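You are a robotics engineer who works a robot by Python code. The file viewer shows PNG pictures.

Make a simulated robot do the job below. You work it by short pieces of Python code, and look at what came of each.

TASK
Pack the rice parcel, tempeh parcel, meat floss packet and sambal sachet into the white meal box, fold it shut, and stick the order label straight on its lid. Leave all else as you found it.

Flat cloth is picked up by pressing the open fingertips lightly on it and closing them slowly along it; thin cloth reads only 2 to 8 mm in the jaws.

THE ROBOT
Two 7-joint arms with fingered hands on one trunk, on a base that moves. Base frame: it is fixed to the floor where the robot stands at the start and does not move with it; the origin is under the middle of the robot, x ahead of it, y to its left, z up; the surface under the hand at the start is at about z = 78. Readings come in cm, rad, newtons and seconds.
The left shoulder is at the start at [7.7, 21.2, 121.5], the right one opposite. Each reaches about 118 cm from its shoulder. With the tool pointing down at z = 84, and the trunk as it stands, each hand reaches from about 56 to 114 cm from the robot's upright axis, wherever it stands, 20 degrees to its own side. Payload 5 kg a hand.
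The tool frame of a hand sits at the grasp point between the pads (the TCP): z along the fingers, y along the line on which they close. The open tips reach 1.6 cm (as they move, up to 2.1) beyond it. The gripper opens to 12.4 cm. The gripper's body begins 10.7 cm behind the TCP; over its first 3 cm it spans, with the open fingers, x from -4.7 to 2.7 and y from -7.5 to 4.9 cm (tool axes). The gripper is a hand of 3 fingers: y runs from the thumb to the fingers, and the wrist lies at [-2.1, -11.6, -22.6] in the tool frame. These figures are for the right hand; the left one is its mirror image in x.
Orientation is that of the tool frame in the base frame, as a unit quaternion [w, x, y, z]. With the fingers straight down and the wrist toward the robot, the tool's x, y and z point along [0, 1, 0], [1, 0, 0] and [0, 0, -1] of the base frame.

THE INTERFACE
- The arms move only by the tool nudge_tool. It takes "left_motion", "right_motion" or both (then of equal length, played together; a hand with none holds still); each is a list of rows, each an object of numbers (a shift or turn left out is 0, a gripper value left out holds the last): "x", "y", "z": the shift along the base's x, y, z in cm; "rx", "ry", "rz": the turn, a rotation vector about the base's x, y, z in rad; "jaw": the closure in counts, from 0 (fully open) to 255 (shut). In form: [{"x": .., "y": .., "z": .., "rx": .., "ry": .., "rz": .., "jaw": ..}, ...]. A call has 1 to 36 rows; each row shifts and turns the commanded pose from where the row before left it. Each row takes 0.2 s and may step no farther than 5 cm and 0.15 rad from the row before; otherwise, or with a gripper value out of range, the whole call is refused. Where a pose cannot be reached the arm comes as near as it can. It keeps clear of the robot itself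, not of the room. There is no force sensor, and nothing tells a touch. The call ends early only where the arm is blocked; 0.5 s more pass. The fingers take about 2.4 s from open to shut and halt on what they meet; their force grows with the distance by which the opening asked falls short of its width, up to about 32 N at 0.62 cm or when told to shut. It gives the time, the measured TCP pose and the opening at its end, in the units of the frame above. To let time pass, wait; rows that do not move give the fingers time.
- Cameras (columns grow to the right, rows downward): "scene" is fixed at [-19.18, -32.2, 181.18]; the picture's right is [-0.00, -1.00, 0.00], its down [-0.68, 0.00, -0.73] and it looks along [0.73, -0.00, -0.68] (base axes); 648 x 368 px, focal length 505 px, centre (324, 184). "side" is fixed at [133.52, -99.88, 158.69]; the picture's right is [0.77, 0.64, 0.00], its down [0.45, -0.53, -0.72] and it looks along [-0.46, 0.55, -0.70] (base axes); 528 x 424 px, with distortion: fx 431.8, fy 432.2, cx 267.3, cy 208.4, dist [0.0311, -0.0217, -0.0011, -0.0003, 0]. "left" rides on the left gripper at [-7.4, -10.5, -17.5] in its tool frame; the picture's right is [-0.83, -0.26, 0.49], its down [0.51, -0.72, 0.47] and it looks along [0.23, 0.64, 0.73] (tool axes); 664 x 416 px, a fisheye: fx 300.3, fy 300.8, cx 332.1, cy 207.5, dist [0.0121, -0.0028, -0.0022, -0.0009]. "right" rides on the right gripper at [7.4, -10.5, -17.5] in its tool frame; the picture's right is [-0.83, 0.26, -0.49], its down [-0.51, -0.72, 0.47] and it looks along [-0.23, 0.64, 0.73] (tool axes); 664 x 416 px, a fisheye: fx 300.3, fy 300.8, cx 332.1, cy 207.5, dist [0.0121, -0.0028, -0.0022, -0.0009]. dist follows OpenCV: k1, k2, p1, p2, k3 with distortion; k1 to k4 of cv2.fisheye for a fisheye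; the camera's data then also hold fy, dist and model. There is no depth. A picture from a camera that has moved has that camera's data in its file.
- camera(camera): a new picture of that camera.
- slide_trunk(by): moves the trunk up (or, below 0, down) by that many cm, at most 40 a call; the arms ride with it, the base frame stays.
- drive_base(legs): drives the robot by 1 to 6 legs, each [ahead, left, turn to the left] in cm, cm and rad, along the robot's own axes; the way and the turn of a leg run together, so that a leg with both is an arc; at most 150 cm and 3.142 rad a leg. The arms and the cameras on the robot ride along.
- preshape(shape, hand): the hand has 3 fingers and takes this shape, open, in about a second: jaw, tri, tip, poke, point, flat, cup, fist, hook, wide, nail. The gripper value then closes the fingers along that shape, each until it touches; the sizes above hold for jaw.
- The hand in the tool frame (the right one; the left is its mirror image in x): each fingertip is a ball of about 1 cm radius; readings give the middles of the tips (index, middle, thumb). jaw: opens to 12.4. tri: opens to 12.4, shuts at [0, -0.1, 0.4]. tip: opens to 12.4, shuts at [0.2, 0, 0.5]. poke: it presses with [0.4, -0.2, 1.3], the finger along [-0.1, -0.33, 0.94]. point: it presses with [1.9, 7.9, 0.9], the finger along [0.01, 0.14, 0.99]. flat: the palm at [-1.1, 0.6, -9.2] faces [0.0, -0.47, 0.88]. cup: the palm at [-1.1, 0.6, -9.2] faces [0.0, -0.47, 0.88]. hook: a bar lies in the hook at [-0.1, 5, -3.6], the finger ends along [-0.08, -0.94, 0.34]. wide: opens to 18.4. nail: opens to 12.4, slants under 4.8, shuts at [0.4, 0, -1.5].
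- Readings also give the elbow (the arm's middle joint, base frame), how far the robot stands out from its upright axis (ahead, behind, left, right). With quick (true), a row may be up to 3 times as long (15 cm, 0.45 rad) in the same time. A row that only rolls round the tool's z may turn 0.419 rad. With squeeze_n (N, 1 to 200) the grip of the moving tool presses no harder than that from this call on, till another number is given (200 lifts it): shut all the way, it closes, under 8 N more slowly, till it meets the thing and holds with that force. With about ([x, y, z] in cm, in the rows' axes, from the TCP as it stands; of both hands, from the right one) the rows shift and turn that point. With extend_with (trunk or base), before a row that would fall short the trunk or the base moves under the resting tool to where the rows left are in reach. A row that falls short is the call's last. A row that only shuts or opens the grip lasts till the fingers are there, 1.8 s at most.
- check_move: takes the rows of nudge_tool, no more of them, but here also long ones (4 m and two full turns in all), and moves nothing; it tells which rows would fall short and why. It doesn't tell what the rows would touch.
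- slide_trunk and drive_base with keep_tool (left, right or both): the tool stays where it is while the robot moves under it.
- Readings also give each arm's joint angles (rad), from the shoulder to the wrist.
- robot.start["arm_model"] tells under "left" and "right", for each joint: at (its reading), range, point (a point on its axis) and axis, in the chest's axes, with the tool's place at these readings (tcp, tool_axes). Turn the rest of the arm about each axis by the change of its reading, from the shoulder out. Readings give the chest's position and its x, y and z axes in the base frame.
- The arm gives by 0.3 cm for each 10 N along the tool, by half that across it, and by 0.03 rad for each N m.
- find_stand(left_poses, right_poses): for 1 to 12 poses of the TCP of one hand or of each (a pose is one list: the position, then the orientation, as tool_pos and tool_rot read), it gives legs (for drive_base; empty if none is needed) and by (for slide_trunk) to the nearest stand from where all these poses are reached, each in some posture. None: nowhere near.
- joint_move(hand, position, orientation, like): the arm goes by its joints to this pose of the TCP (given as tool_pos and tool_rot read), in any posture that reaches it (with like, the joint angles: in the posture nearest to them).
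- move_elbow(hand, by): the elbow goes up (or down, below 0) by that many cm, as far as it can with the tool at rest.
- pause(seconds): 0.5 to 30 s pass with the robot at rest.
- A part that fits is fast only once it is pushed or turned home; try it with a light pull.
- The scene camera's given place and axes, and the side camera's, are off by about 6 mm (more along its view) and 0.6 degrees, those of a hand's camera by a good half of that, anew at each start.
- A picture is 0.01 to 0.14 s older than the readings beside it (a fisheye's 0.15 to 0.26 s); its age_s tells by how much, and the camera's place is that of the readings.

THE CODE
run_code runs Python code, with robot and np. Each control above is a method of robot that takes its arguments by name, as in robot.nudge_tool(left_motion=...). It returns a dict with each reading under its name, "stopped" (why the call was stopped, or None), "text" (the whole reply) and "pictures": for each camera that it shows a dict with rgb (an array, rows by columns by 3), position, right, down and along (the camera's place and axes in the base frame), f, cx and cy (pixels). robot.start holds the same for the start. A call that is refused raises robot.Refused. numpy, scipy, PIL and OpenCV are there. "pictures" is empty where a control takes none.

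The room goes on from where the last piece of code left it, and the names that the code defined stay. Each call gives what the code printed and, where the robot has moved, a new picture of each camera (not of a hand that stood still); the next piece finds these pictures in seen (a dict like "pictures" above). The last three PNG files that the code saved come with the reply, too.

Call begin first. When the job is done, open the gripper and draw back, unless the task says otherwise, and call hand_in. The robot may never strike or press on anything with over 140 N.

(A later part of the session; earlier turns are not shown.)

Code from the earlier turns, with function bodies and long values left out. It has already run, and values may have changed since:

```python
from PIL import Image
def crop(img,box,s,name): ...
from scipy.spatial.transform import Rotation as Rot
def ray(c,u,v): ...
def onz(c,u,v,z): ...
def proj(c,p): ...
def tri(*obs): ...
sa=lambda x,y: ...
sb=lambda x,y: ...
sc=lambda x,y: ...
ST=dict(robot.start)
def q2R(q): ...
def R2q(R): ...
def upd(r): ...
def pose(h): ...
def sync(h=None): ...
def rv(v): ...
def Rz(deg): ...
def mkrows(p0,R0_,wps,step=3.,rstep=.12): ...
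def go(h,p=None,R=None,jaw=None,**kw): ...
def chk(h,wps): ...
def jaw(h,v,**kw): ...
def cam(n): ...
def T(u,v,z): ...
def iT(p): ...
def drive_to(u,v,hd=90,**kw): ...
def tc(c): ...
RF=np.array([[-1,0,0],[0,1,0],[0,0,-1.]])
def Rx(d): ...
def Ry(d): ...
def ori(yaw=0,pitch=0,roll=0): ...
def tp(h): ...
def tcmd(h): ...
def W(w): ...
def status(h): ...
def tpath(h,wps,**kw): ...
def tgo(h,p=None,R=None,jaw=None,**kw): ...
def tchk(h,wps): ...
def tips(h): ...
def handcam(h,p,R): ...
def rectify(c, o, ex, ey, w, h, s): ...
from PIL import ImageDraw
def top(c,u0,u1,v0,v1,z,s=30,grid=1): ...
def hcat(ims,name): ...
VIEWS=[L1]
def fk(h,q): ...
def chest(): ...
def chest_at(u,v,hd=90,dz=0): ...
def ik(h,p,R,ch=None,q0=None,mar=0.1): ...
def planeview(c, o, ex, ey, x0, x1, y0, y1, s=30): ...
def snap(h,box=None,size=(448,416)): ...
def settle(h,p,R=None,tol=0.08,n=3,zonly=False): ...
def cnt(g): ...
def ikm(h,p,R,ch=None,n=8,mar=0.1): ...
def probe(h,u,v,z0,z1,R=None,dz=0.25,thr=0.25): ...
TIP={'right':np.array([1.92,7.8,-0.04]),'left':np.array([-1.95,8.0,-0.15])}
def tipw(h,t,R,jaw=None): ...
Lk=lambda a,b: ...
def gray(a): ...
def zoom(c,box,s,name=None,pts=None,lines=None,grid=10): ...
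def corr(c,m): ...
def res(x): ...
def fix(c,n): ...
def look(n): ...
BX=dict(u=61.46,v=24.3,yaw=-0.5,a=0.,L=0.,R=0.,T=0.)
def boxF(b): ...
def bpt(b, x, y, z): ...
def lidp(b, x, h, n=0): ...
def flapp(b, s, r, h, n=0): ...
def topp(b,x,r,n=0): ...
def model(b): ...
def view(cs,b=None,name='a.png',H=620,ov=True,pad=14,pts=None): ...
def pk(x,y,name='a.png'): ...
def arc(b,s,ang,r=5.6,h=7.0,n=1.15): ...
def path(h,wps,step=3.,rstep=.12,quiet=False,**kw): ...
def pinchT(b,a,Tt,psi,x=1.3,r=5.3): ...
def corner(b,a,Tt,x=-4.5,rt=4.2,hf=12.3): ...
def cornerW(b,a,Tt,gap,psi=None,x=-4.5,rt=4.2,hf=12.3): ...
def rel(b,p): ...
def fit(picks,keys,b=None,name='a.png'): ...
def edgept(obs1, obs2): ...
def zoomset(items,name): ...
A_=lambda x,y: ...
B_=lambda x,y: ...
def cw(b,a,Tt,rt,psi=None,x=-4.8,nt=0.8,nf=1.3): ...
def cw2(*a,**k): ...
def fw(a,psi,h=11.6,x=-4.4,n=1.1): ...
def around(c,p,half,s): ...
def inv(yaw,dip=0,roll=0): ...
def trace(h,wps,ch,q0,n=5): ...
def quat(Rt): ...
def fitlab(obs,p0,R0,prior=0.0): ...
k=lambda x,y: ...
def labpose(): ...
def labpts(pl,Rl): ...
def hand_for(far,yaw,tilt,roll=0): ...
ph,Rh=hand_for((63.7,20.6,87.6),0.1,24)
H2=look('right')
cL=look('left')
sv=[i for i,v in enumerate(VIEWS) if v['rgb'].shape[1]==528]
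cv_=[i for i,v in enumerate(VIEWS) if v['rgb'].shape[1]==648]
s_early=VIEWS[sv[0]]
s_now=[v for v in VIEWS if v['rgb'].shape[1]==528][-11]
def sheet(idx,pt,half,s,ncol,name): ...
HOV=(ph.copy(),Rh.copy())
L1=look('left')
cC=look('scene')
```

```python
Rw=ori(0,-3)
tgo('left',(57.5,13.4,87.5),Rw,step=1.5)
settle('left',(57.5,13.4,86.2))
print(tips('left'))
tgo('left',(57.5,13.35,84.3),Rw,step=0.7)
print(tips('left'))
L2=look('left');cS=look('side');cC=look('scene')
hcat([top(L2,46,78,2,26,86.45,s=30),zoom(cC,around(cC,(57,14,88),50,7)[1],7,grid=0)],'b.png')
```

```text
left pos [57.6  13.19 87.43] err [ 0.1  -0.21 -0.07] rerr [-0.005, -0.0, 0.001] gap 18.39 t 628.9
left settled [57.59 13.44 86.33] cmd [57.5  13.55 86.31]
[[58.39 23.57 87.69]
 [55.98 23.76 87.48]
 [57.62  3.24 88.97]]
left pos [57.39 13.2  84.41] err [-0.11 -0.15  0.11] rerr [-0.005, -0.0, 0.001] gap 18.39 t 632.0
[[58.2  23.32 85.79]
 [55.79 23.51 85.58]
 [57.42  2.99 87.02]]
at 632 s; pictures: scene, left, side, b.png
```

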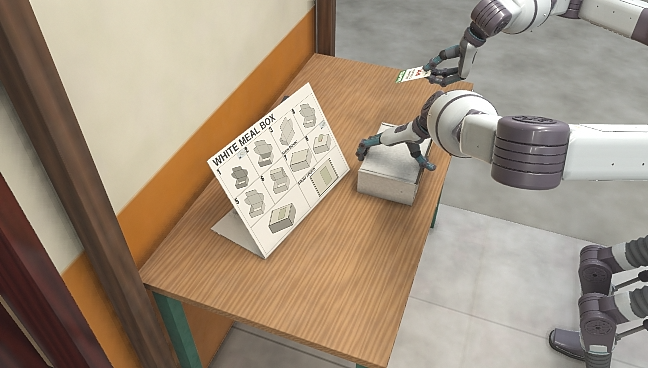

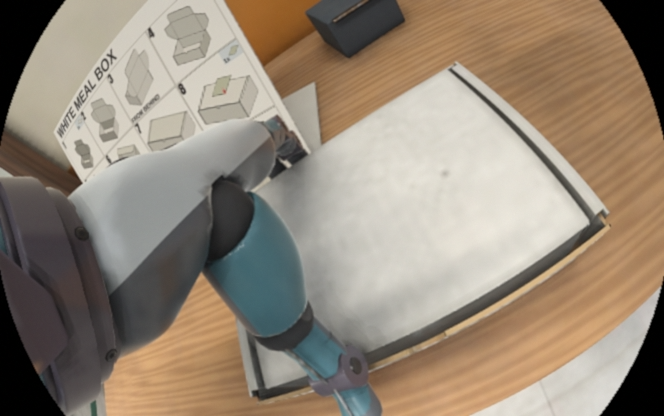

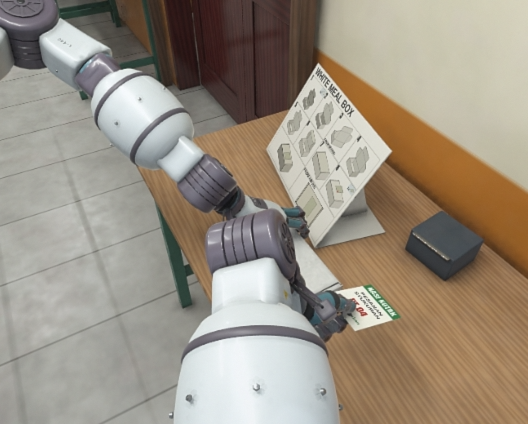

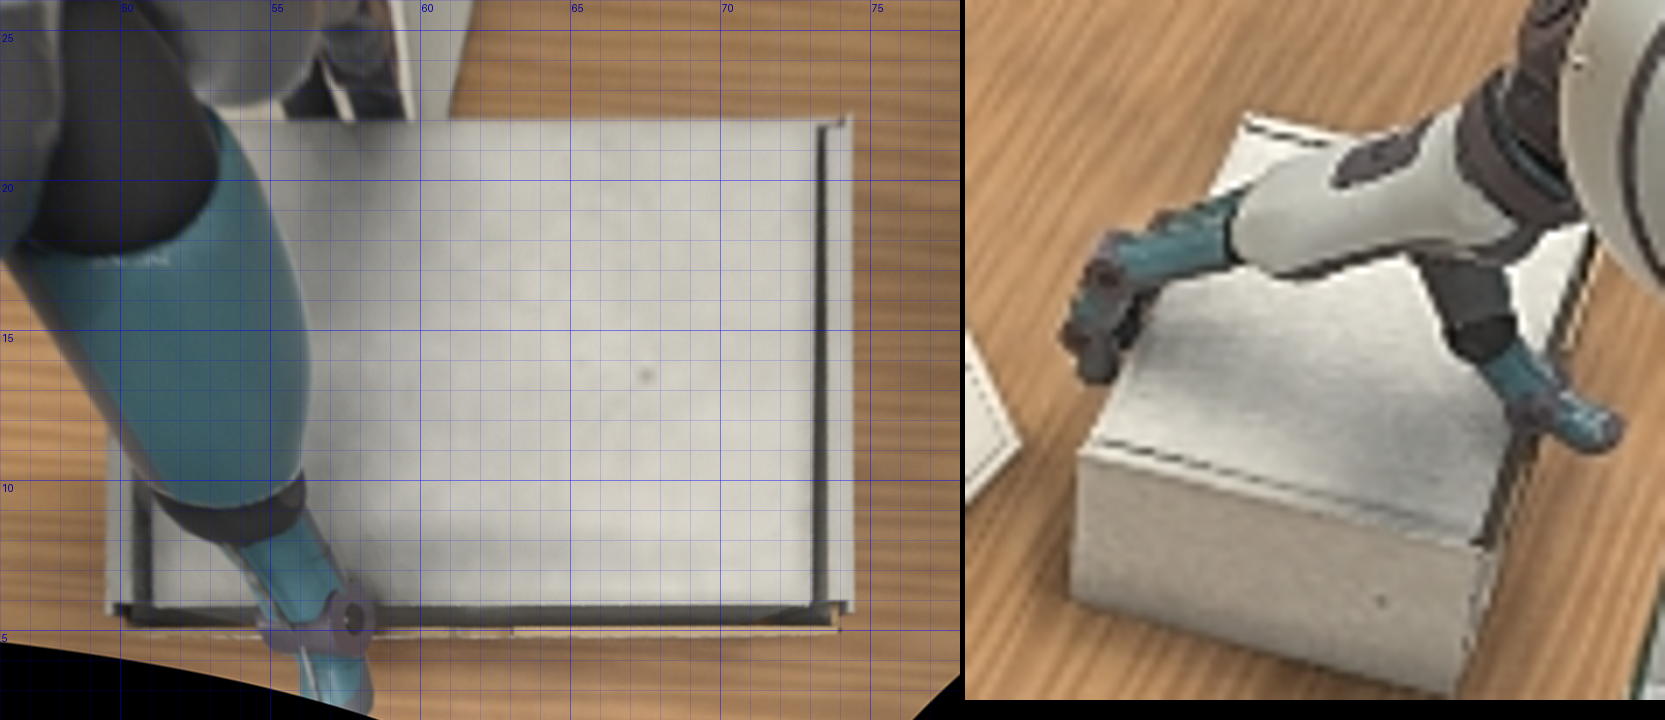

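```python
ims=[]
for c_ in (14,28):
    jaw('left',c_,squeeze_n=5);print(tips('left'));status('left')
    L3=look('left');cC=look('scene')
    ims+= [top(L3,52,77,2,12,86.45,s=30),zoom(cC,around(cC,(57,10,88),30,7)[1],7,grid=0)]
hcat(ims[:2],'a.png');hcat(ims[2:],'b.png')
```

```text
left gap 17.76 [[-0.89, 9.81, -1.63], [1.6, 9.75, -1.52], [-0.04, -9.83, -1.6]]
[[58.37 23.17 85.56]
 [55.88 23.1  85.45]
 [57.54  3.55 86.65]]
left pos [57.49 13.28 84.49] err [-0.01 -0.07  0.19] rerr [-0.005, -0.0, 0.001] gap 17.76 t 633.2
left gap 17.67 [[-0.89, 9.81, -1.63], [1.6, 9.75, -1.52], [0.06, -9.78, -1.48]]
[[58.36 23.15 85.57]
 [55.87 23.08 85.46]
 [57.43  3.58 86.53]]
left pos [57.48 13.26 84.5 ] err [-0.02 -0.09  0.2 ] rerr [-0.005, -0.0, 0.001] gap 17.67 t 633.8
at 634 s; pictures: scene, left, side, a.png, b.png
```

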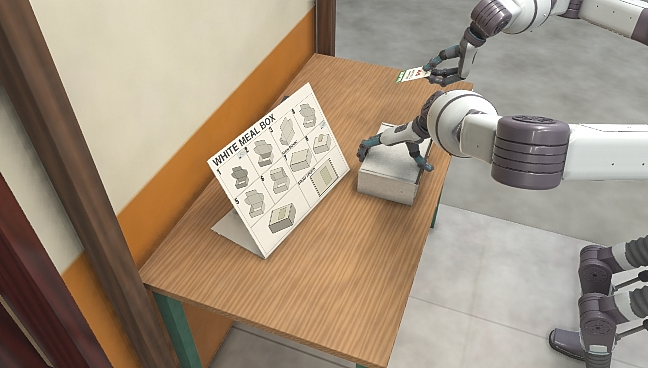

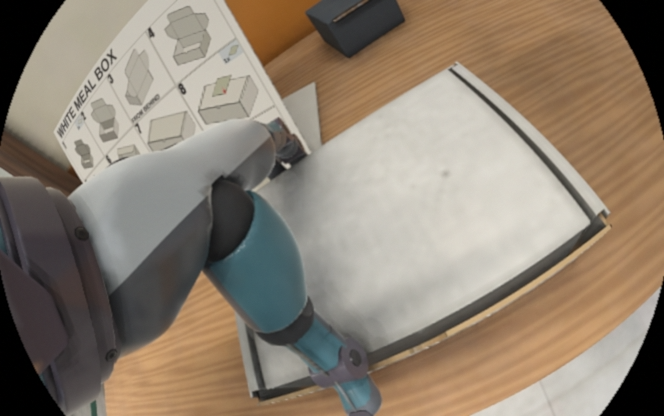

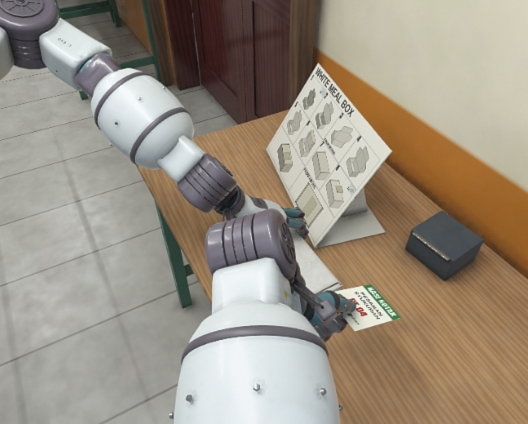

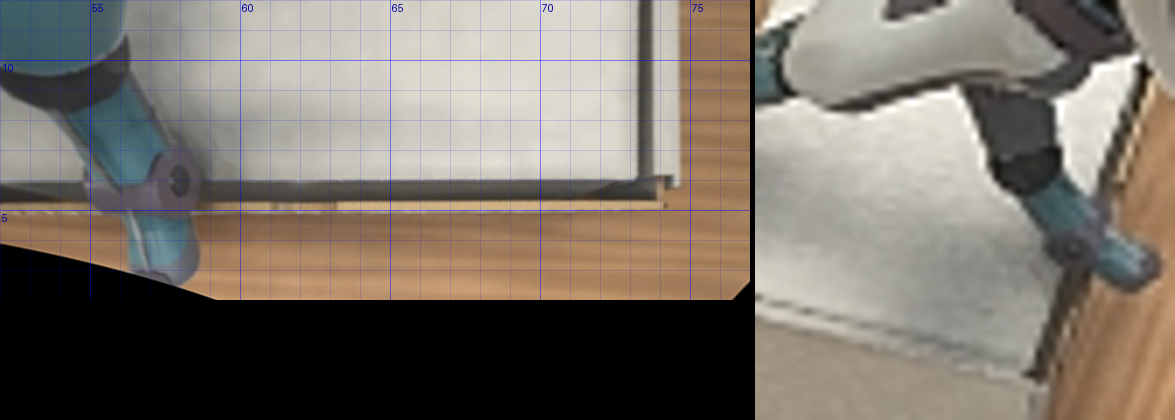

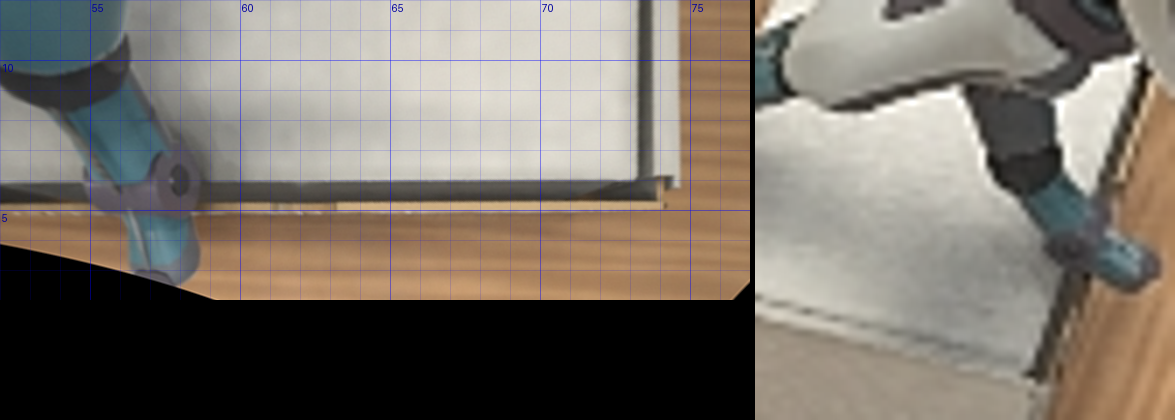

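```python
ims=[]
jaw('left',45,squeeze_n=10);print(tips('left'));status('left')
L3=look('left');cC=look('scene')
ims+= [top(L3,52,77,2,12,86.45,s=30),zoom(cC,around(cC,(57,10,88),30,7)[1],7,grid=0)]
tgo('left',(57.5,13.55,84.75),Rw,step=0.2);print(tips('left'))
L3=look('left');cC=look('scene')
ims+= [top(L3,52,77,2,12,86.45,s=30),zoom(cC,around(cC,(57,10,88),30,7)[1],7,grid=0)]
hcat(ims[:2],'a.png');hcat(ims[2:],'b.png')
```

```text
left gap 17.49 [[-0.84, 9.67, -1.49], [1.62, 9.62, -1.41], [-0.01, -9.6, -1.5]]
[[58.3  23.1  85.54]
 [55.84 23.04 85.46]
 [57.48  3.86 86.68]]
left pos [57.47 13.36 84.62] err [-0.03  0.01  0.32] rerr [-0.006, -0.003, 0.001] gap 17.49 t 634.5
left pos [57.42 13.33 84.91] err [-0.08 -0.22  0.16] rerr [-0.007, -0.001, 0.001] gap 17.19 t 635.6
[[58.26 22.84 85.59]
 [55.77 23.01 85.66]
 [57.37  3.95 86.78]]
at 636 s; pictures: scene, left, side, a.png, b.png
```

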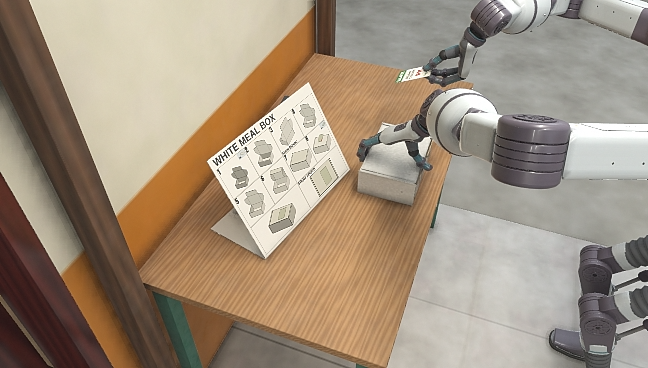

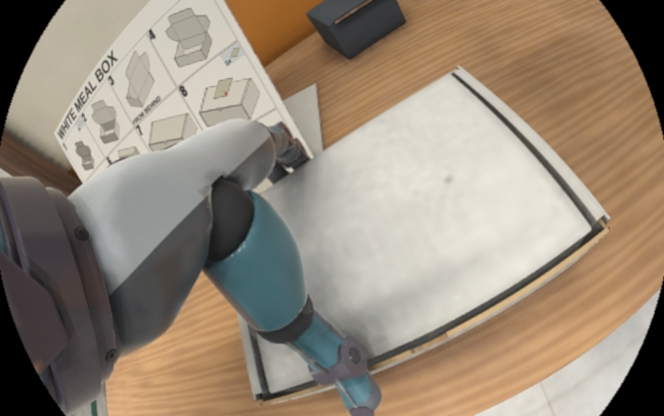

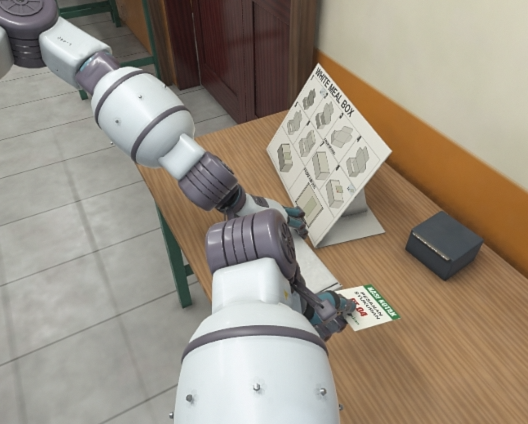

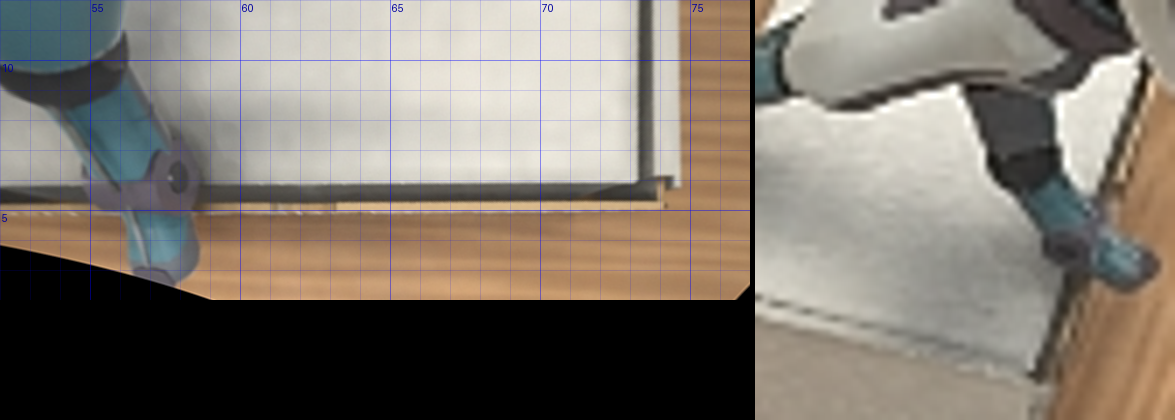

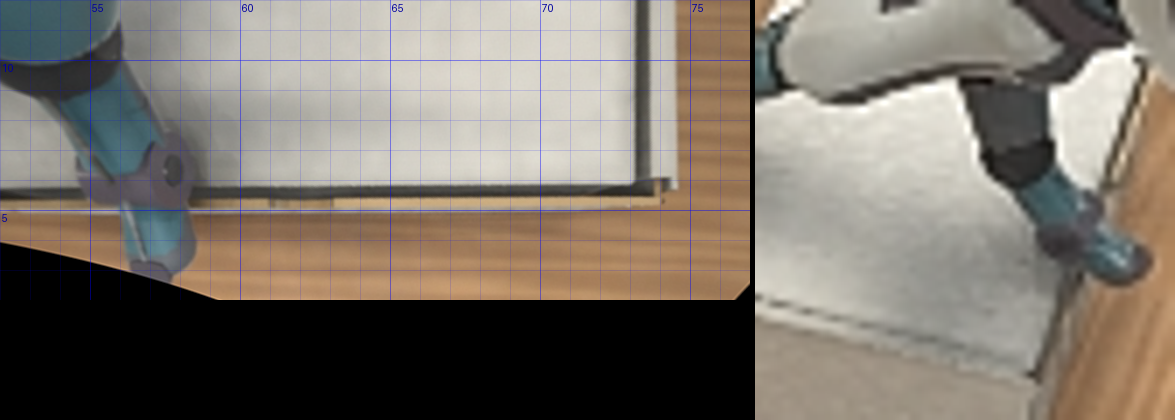

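```python
ims=[]
tgo('left',(57.5,13.9,85.0),Rw,step=0.2);print(tips('left'))
L3=look('left');cC=look('scene')
ims+= [top(L3,52,77,2,24,86.45,s=30),zoom(cC,around(cC,(57,10,88),30,7)[1],7,grid=0)]
jaw('left',0,squeeze_n=10);status('left')
L3=look('left');cC=look('scene')
ims+= [top(L3,52,77,2,24,86.45,s=30),zoom(cC,around(cC,(57,10,88),30,7)[1],7,grid=0)]
hcat(ims[:2],'a.png');hcat(ims[2:],'b.png')
```

```text
left pos [57.48 13.7  85.14] err [-0.02 -0.2   0.14] rerr [-0.009, 0.001, 0.003] gap 17.18 t 636.7
[[58.25 23.07 85.81]
 [55.87 23.17 85.65]
 [57.54  4.36 86.98]]
left gap 18.3 [[-0.89, 9.99, -1.88], [1.65, 10.24, -1.79], [-0.08, -10.16, -1.89]]
left pos [57.47 13.77 85.14] err [-0.03 -0.13  0.14] rerr [-0.005, 0.002, -0.001] gap 18.3 t 638.0
at 638 s; pictures: scene, left, side, a.png, b.png
```

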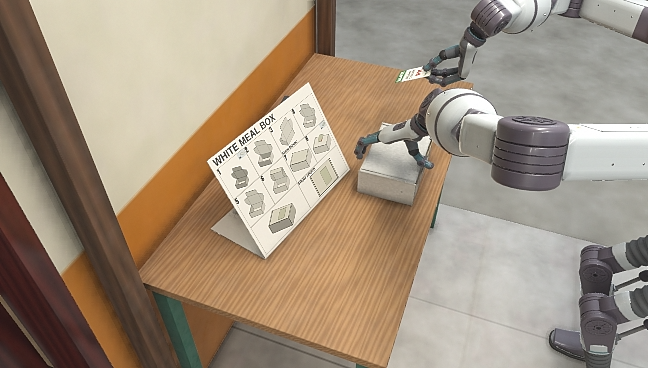

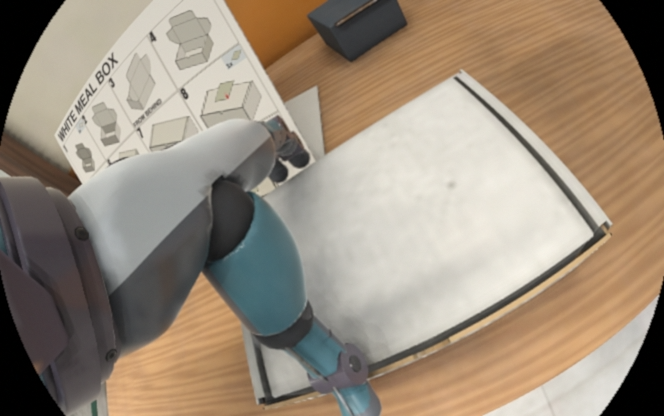

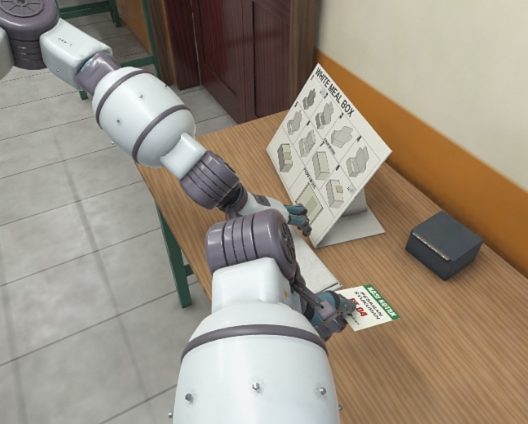

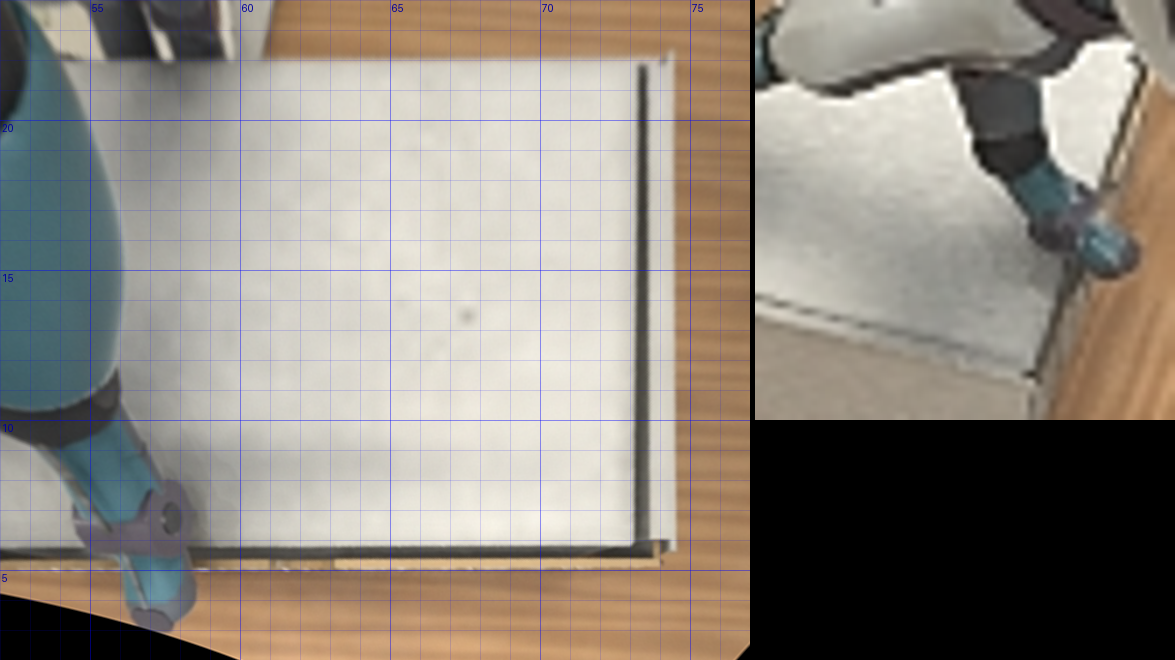

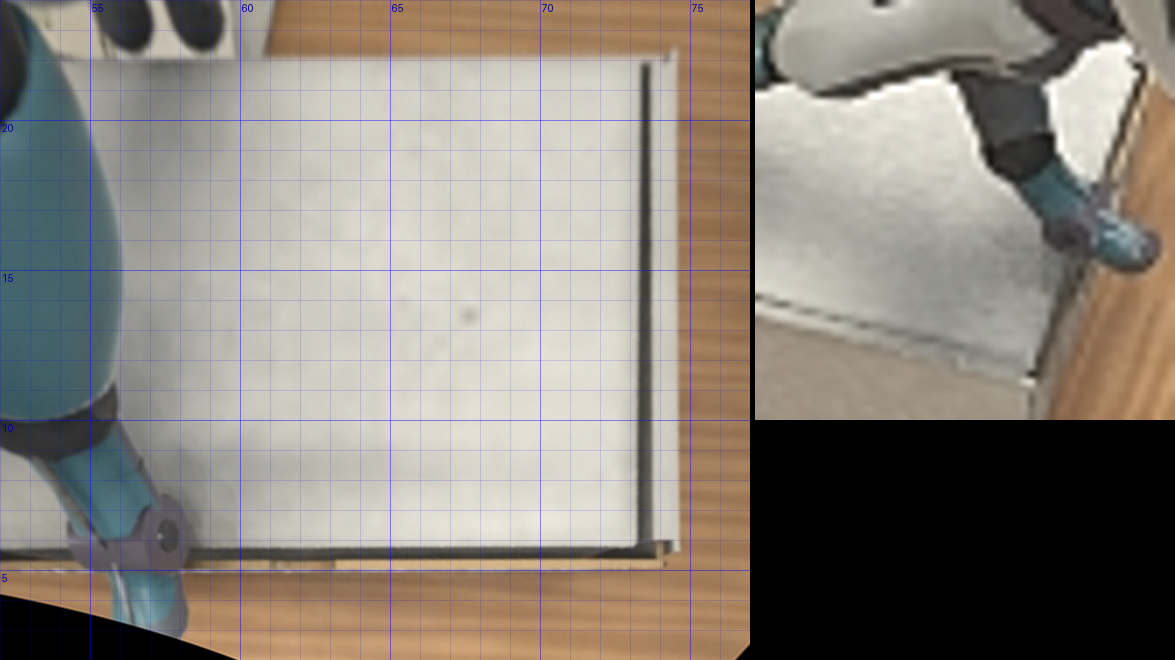

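```python
cand=[]
for i,c in enumerate(VIEWS[:132]):
    if c['rgb'].shape[1]!=664: continue
    o,_=ray(c,332,207)
    for pt in ((74,7,86.5),(49.5,7,86.5)):
        uv=proj(c,pt)[0];d=np.linalg.norm(o-pt)
        if 20<uv[0]<640 and 10<uv[1]<405 and d<40 and (o[2]-86.5)/d>0.6: cand.append((round(d,1),i,pt))
cand.sort();print(cand[:20])
ims=[]
for d,i,pt in cand[:15]:
    im=top(VIEWS[i],pt[0]-4,pt[0]+4,3,11,86.5,s=45);ImageDraw.Draw(im).text((100,20),str(i),fill=(255,0,0));ims.append(im)
w,h=ims[0].size;S=Image.new('RGB',(w*5,h*3))
for j,im in enumerate(ims): S.paste(im,((j%5)*w,(j//5)*h))
S.save('a.png')
```

```text
[(np.float64(14.5), 10, (49.5, 7, 86.5)), (np.float64(20.1), 69, (49.5, 7, 86.5)), (np.float64(20.1), 73, (49.5, 7, 86.5)), (np.float64(20.4), 41, (74, 7, 86.5)), (np.float64(20.4), 49, (74, 7, 86.5)), (np.float64(21.6), 129, (49.5, 7, 86.5)), (np.float64(22.9), 125, (49.5, 7, 86.5)), (np.float64(23.3), 41, (49.5, 7, 86.5)), (np.float64(23.3), 49, (49.5, 7, 86.5)), (np.float64(23.6), 67, (49.5, 7, 86.5)), (np.float64(23.7), 69, (74, 7, 86.5)), (np.float64(23.7), 73, (74, 7, 86.5)), (np.float64(24.0), 118, (49.5, 7, 86.5)), (np.float64(24.0), 121, (49.5, 7, 86.5)), (np.float64(25.4), 38, (74, 7, 86.5)), (np.float64(25.5), 114, (49.5, 7, 86.5)), (np.float64(25.7), 38, (49.5, 7, 86.5)), (np.float64(25.8), 11, (49.5, 7, 86.5)), (np.float64(26.0), 12, (49.5, 7, 86.5)), (np.float64(26.8), 67, (74, 7, 86.5))]
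at 638 s; pictures: a.png
```

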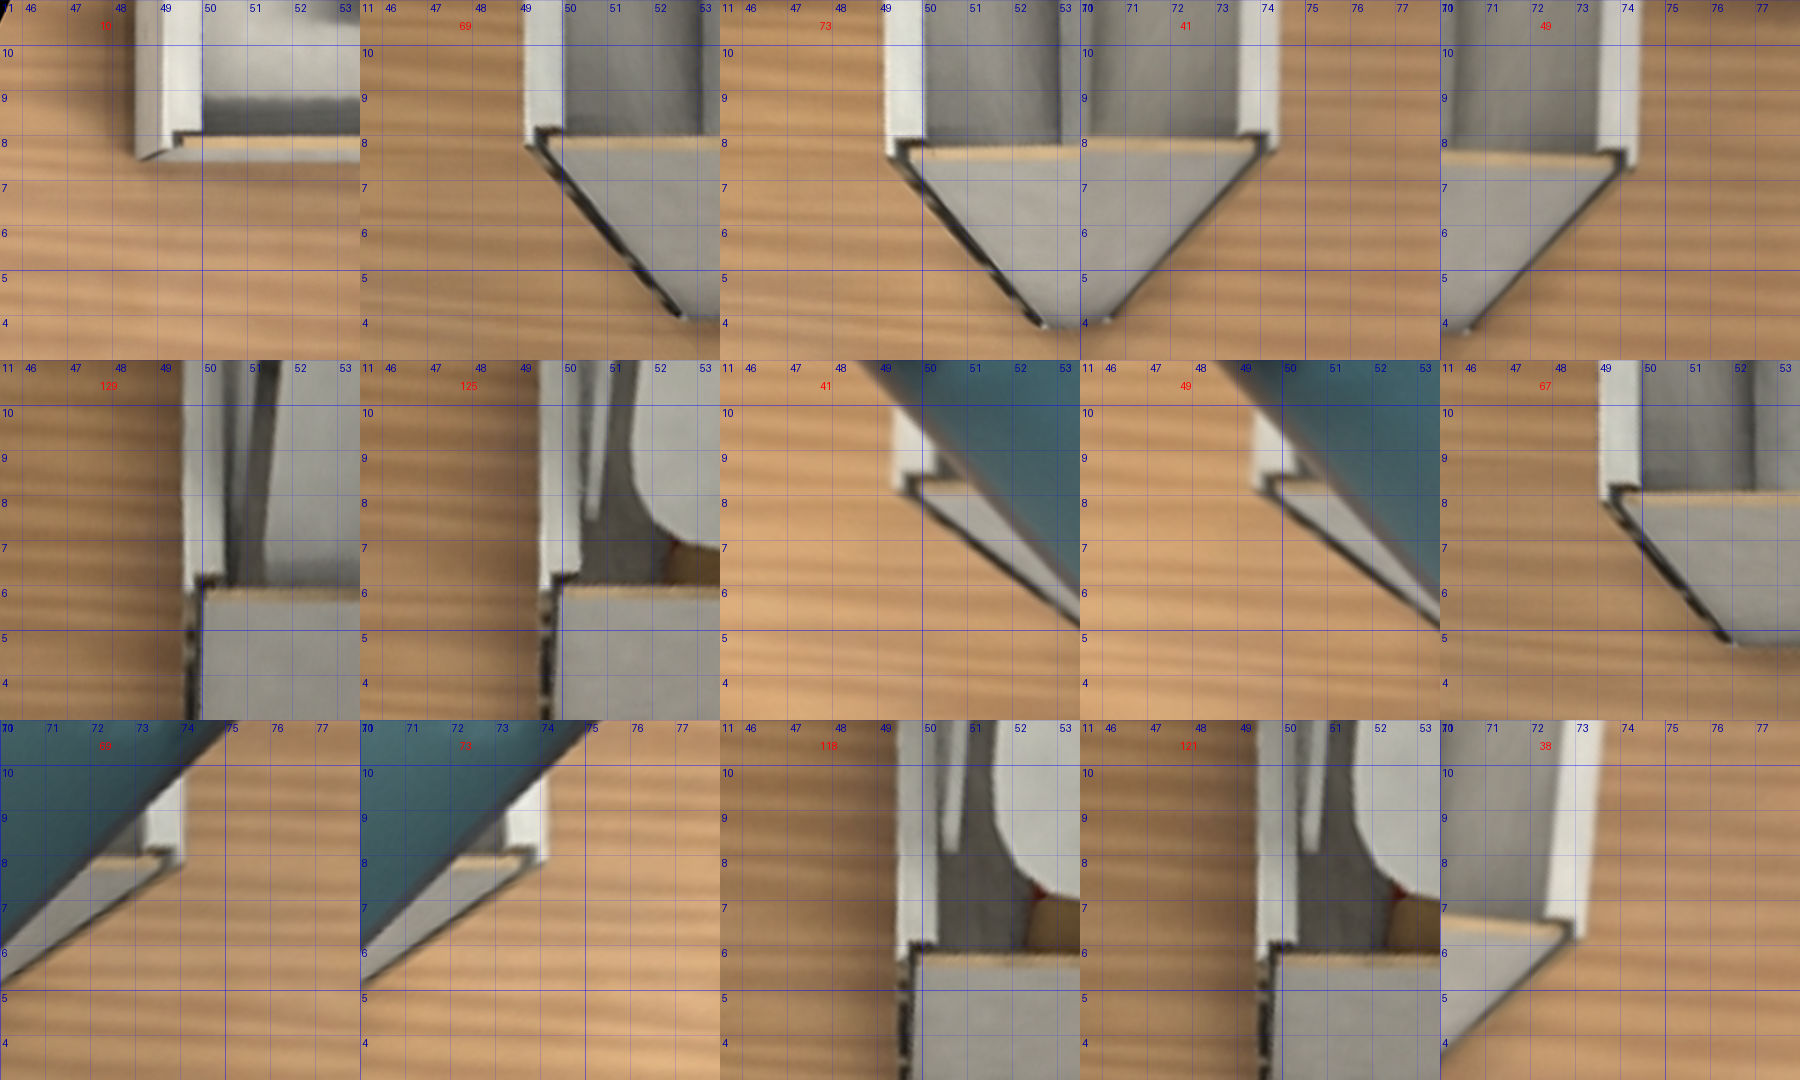

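```python
tgo('left',(57.5,13.7,93),Rw,step=1.5)
tgo('left',(38,6,100),ori(-30,10))
upd(robot.preshape(shape='point',hand='left'));sync('left')
print(TIP)
ph,Rh=HOV
tpath('right',[(ph+[0,0,6],Rh),(ph+[0,0,0.0],Rh)],step=2.0)
H2=look('right');cS=look('side');cL=look('left');cC=look('scene')
pl,Rl=labpose();print(labpts(pl,Rl).round(2),tips('right'))
zoomset([around(H2,pl+Rl@[0,6,0],60,6),around(cL,pl+Rl@[0,4,0],55,6.5)],'c.png')
hcat([top(H2,46,78,2,26,86.45,s=30),top(cL,46,78,2,26,86.45,s=30)],'b.png')
```

```text
left pos [57.53 13.59 93.02] err [ 0.03 -0.11  0.02] rerr [-0.005, 0.002, -0.001] gap 18.29 t 639.8
left pos [37.91  5.93 99.99] err [-0.09 -0.07 -0.01] rerr [-0.0, -0.006, 0.003] gap 18.29 t 642.6
{'right': array([1.85, 7.7 , 0.  ]), 'left': array([-1.85,  7.7 ,  0.  ])}
right pos [63.9  10.9  91.36] err [-0.07  0.18 -0.2 ] rerr [-0.004, 0.003, 0.006] gap 0.0 t 647.8
[[59.85 10.16 92.13]
 [67.45 10.22 92.11]
 [67.35 20.8  87.34]
 [59.75 20.73 87.36]] [[64.72 11.03 90.49]
 [62.42 10.88 90.53]
 [63.82 11.59 92.01]]
at 648 s; pictures: scene, right, left, side, c.png, b.png
```

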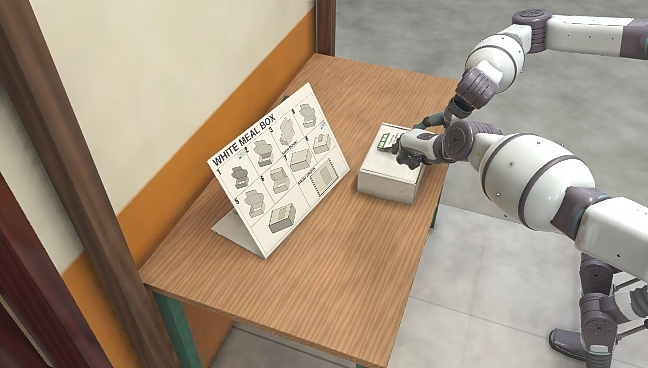

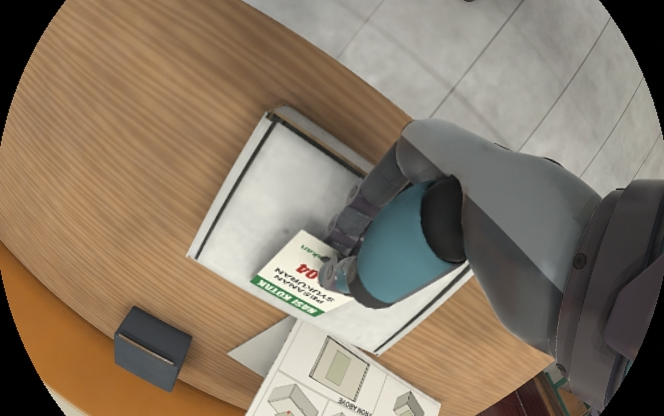

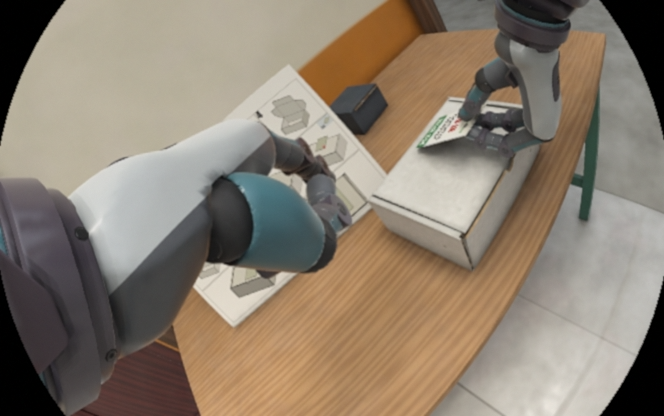

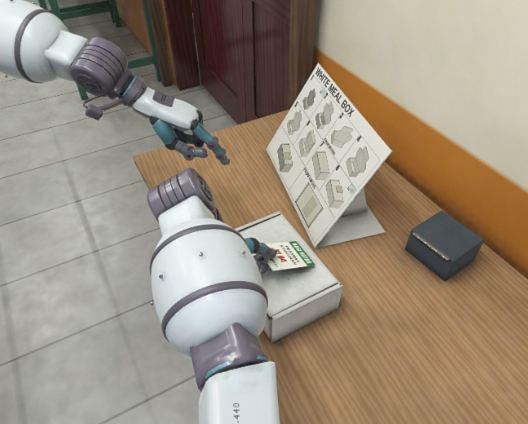

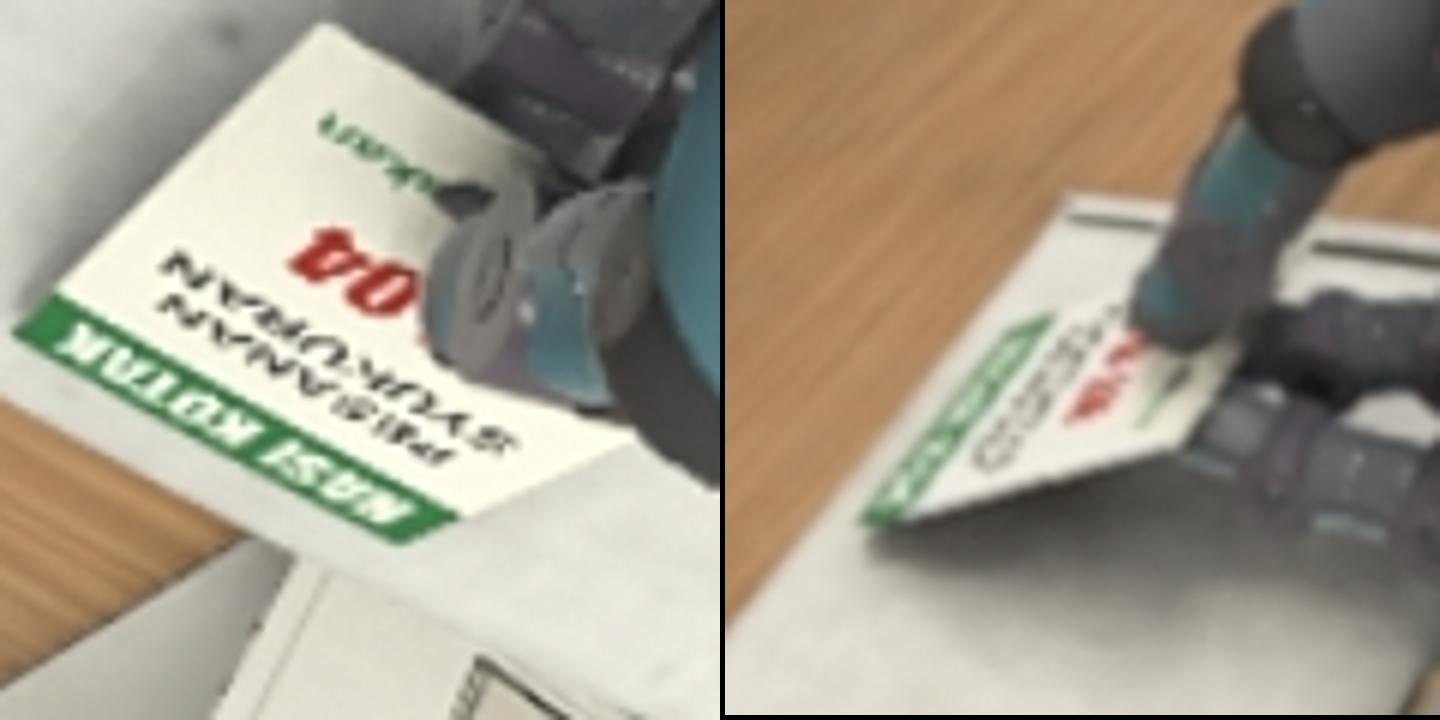

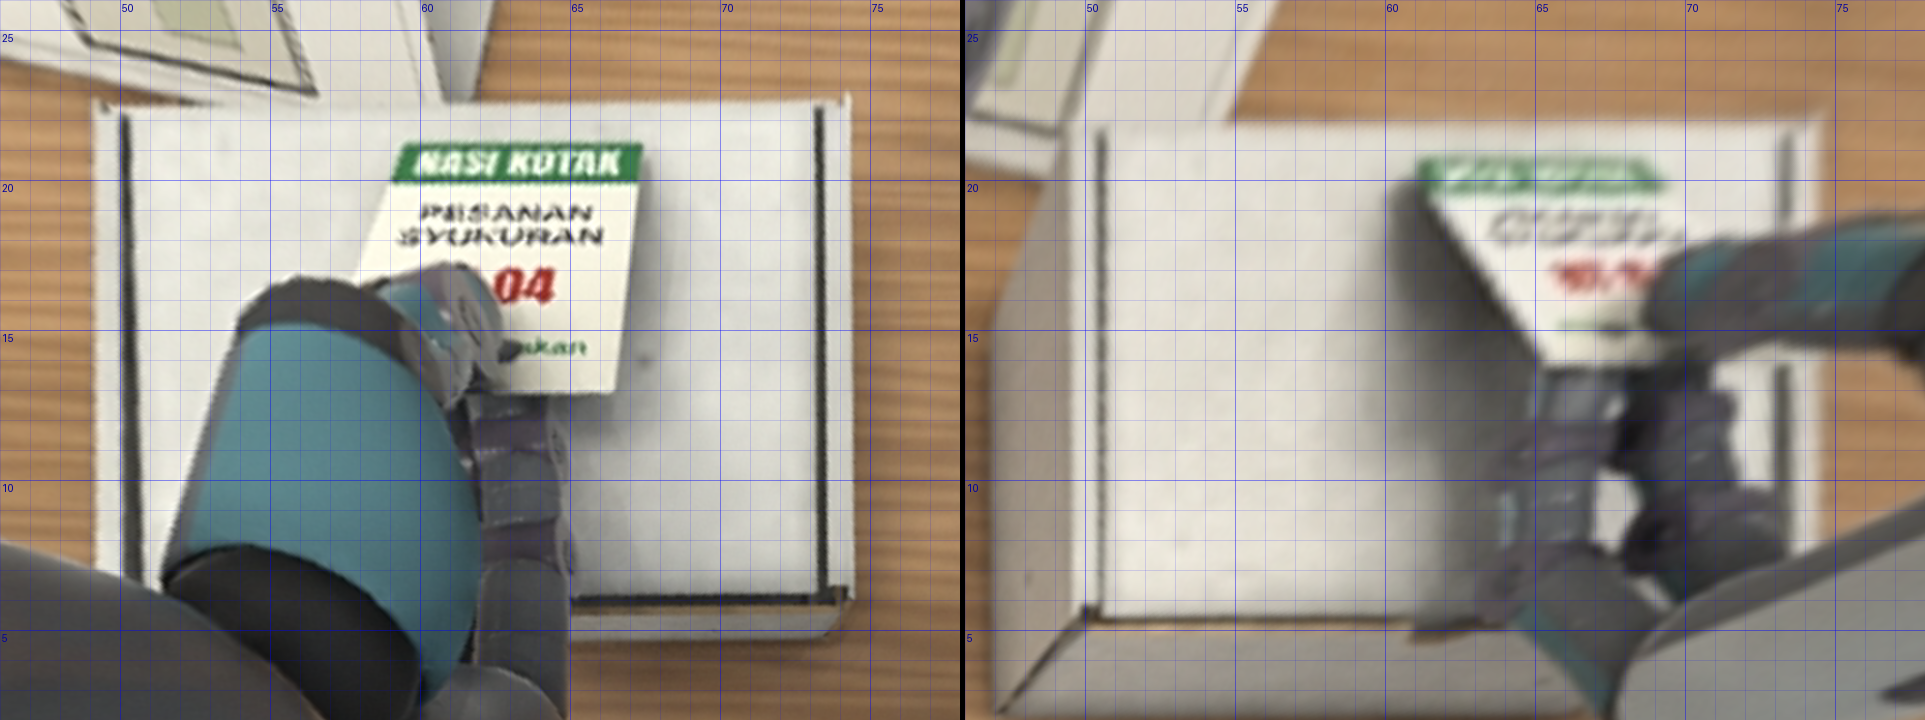

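```python
ph,Rh=hand_for((63.75,20.55,87.3),0.2,27)
tgo('right',ph,Rh,step=0.5,rstep=0.03)
tgo('right',ph+[0,0,-0.75],Rh,step=0.25)
H3=look('right');cL=look('left');cS=look('side')
pl,Rl=labpose();print(labpts(pl,Rl).round(2),tips('right'))
zoomset([around(H3,pl+Rl@[0,6,0],60,6),around(cL,pl+Rl@[0,2,0],65,5.5)],'c.png')
hcat([top(H3,46,78,2,26,86.45,s=30),top(cL,46,78,2,26,86.45,s=30)],'b.png')
```

```text
right pos [64.2  10.99 91.59] err [ 0.16  0.1  -0.18] rerr [-0.001, -0.0, 0.006] gap 0.0 t 648.5
right pos [63.93 11.09 90.97] err [-0.11  0.2  -0.05] rerr [-0.001, -0.0, 0.006] gap 0.0 t 649.4
[[59.88 10.38 91.76]
 [67.48 10.45 91.76]
 [67.38 20.78 86.49]
 [59.78 20.71 86.49]] [[64.75 11.18 90.09]
 [62.44 11.02 90.14]
 [63.84 11.82 91.59]]
at 649 s; pictures: scene, right, side, c.png, b.png
```

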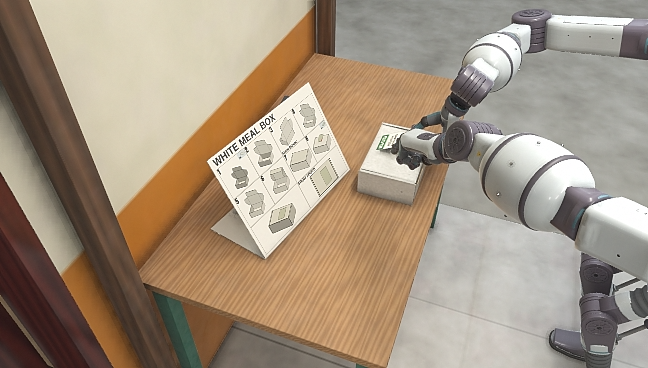

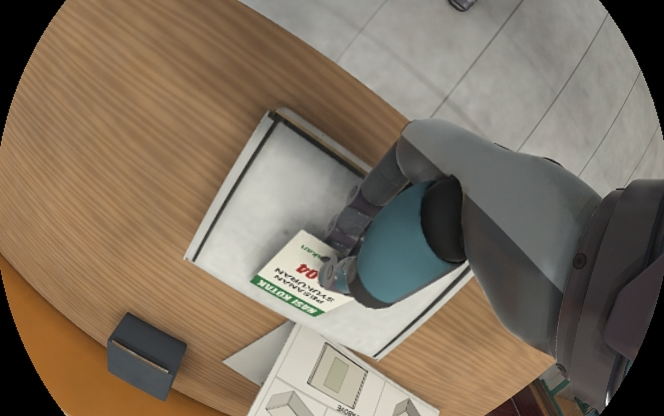

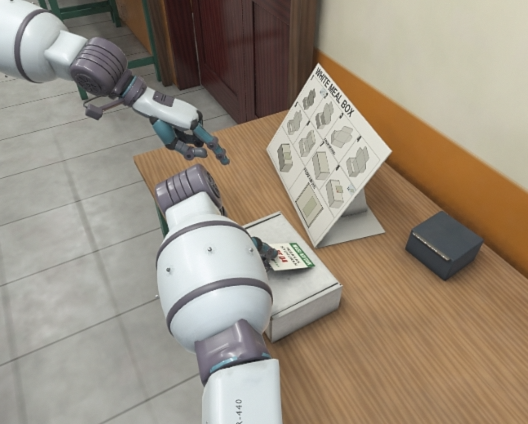

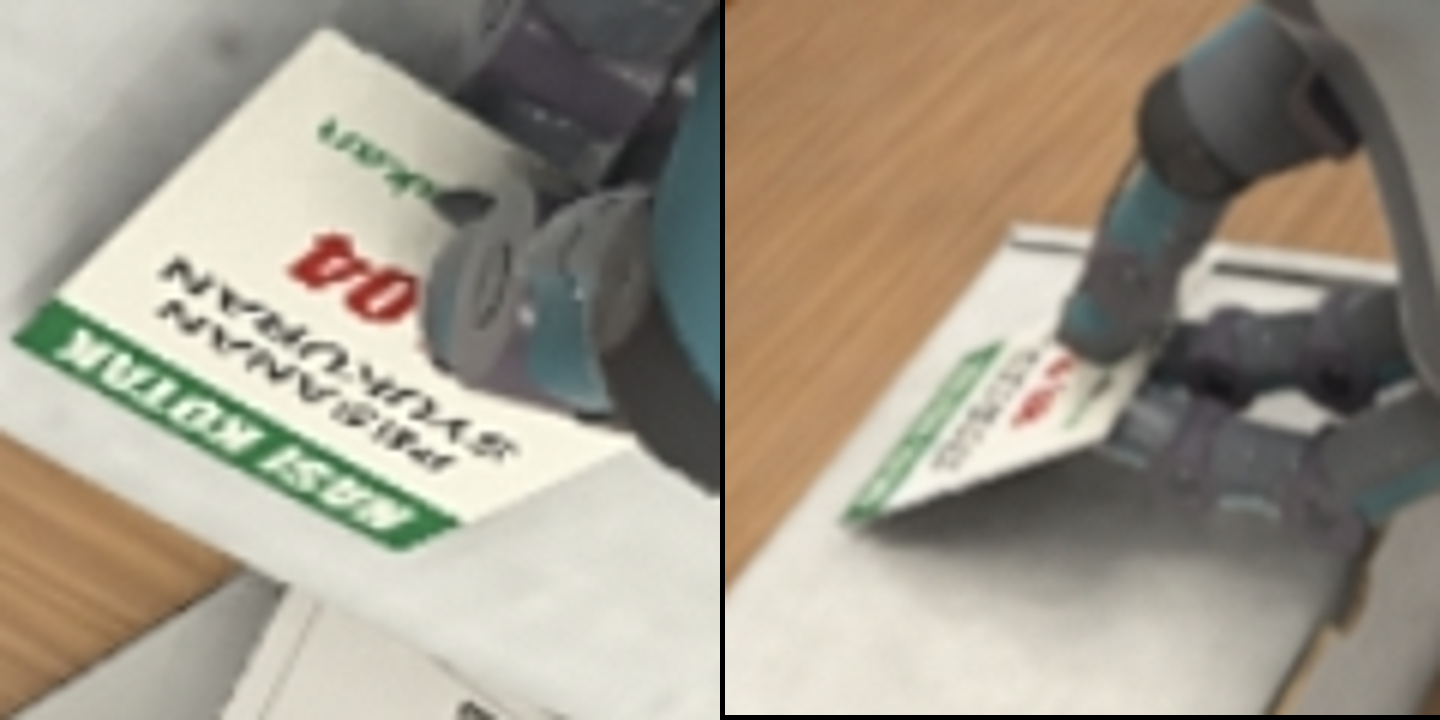

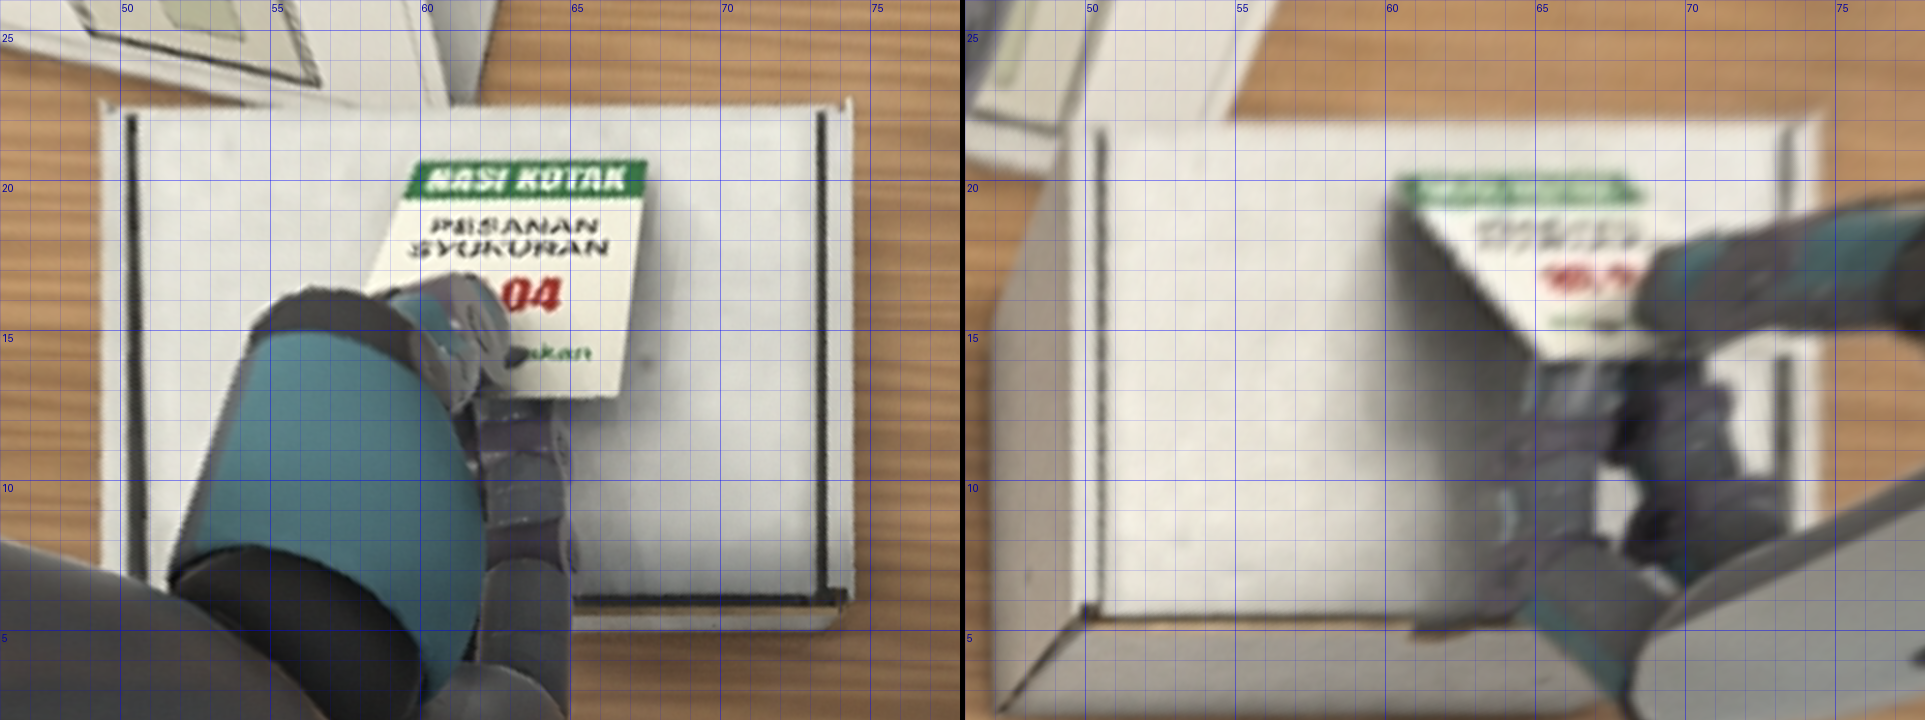

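```python
tgo('right',ph+[0,0,-0.9],Rh,step=0.25)
jaw('right',cnt(0.9))
upd(robot.pause(seconds=0.5))
H4=look('right');cL=look('left')
print(tips('right'));status('right')
zoomset([around(H4,pl+Rl@[0,6,0],60,6),around(cL,pl+Rl@[0,2,0],65,5.5)],'c.png')
hcat([top(H4,46,78,2,26,86.45,s=30),top(cL,46,78,2,26,86.45,s=30)],'b.png')
```

```text
right pos [63.81 11.   90.89] err [-0.23  0.11  0.02] rerr [-0.001, -0.0, 0.006] gap 0.0 t 649.9
right gap 0.85 [[0.79, 1.41, 0.51], [-1.49, 1.34, 0.5], [0.03, -1.48, 0.24]]
[[64.63 10.75 89.43]
 [62.35 10.67 89.45]
 [63.74 12.11 92.08]]
right pos [63.81 11.   90.9 ] err [-0.23  0.11  0.03] rerr [-0.001, -0.0, 0.006] gap 0.95 t 651.8
at 652 s; pictures: scene, right, side, c.png, b.png
```

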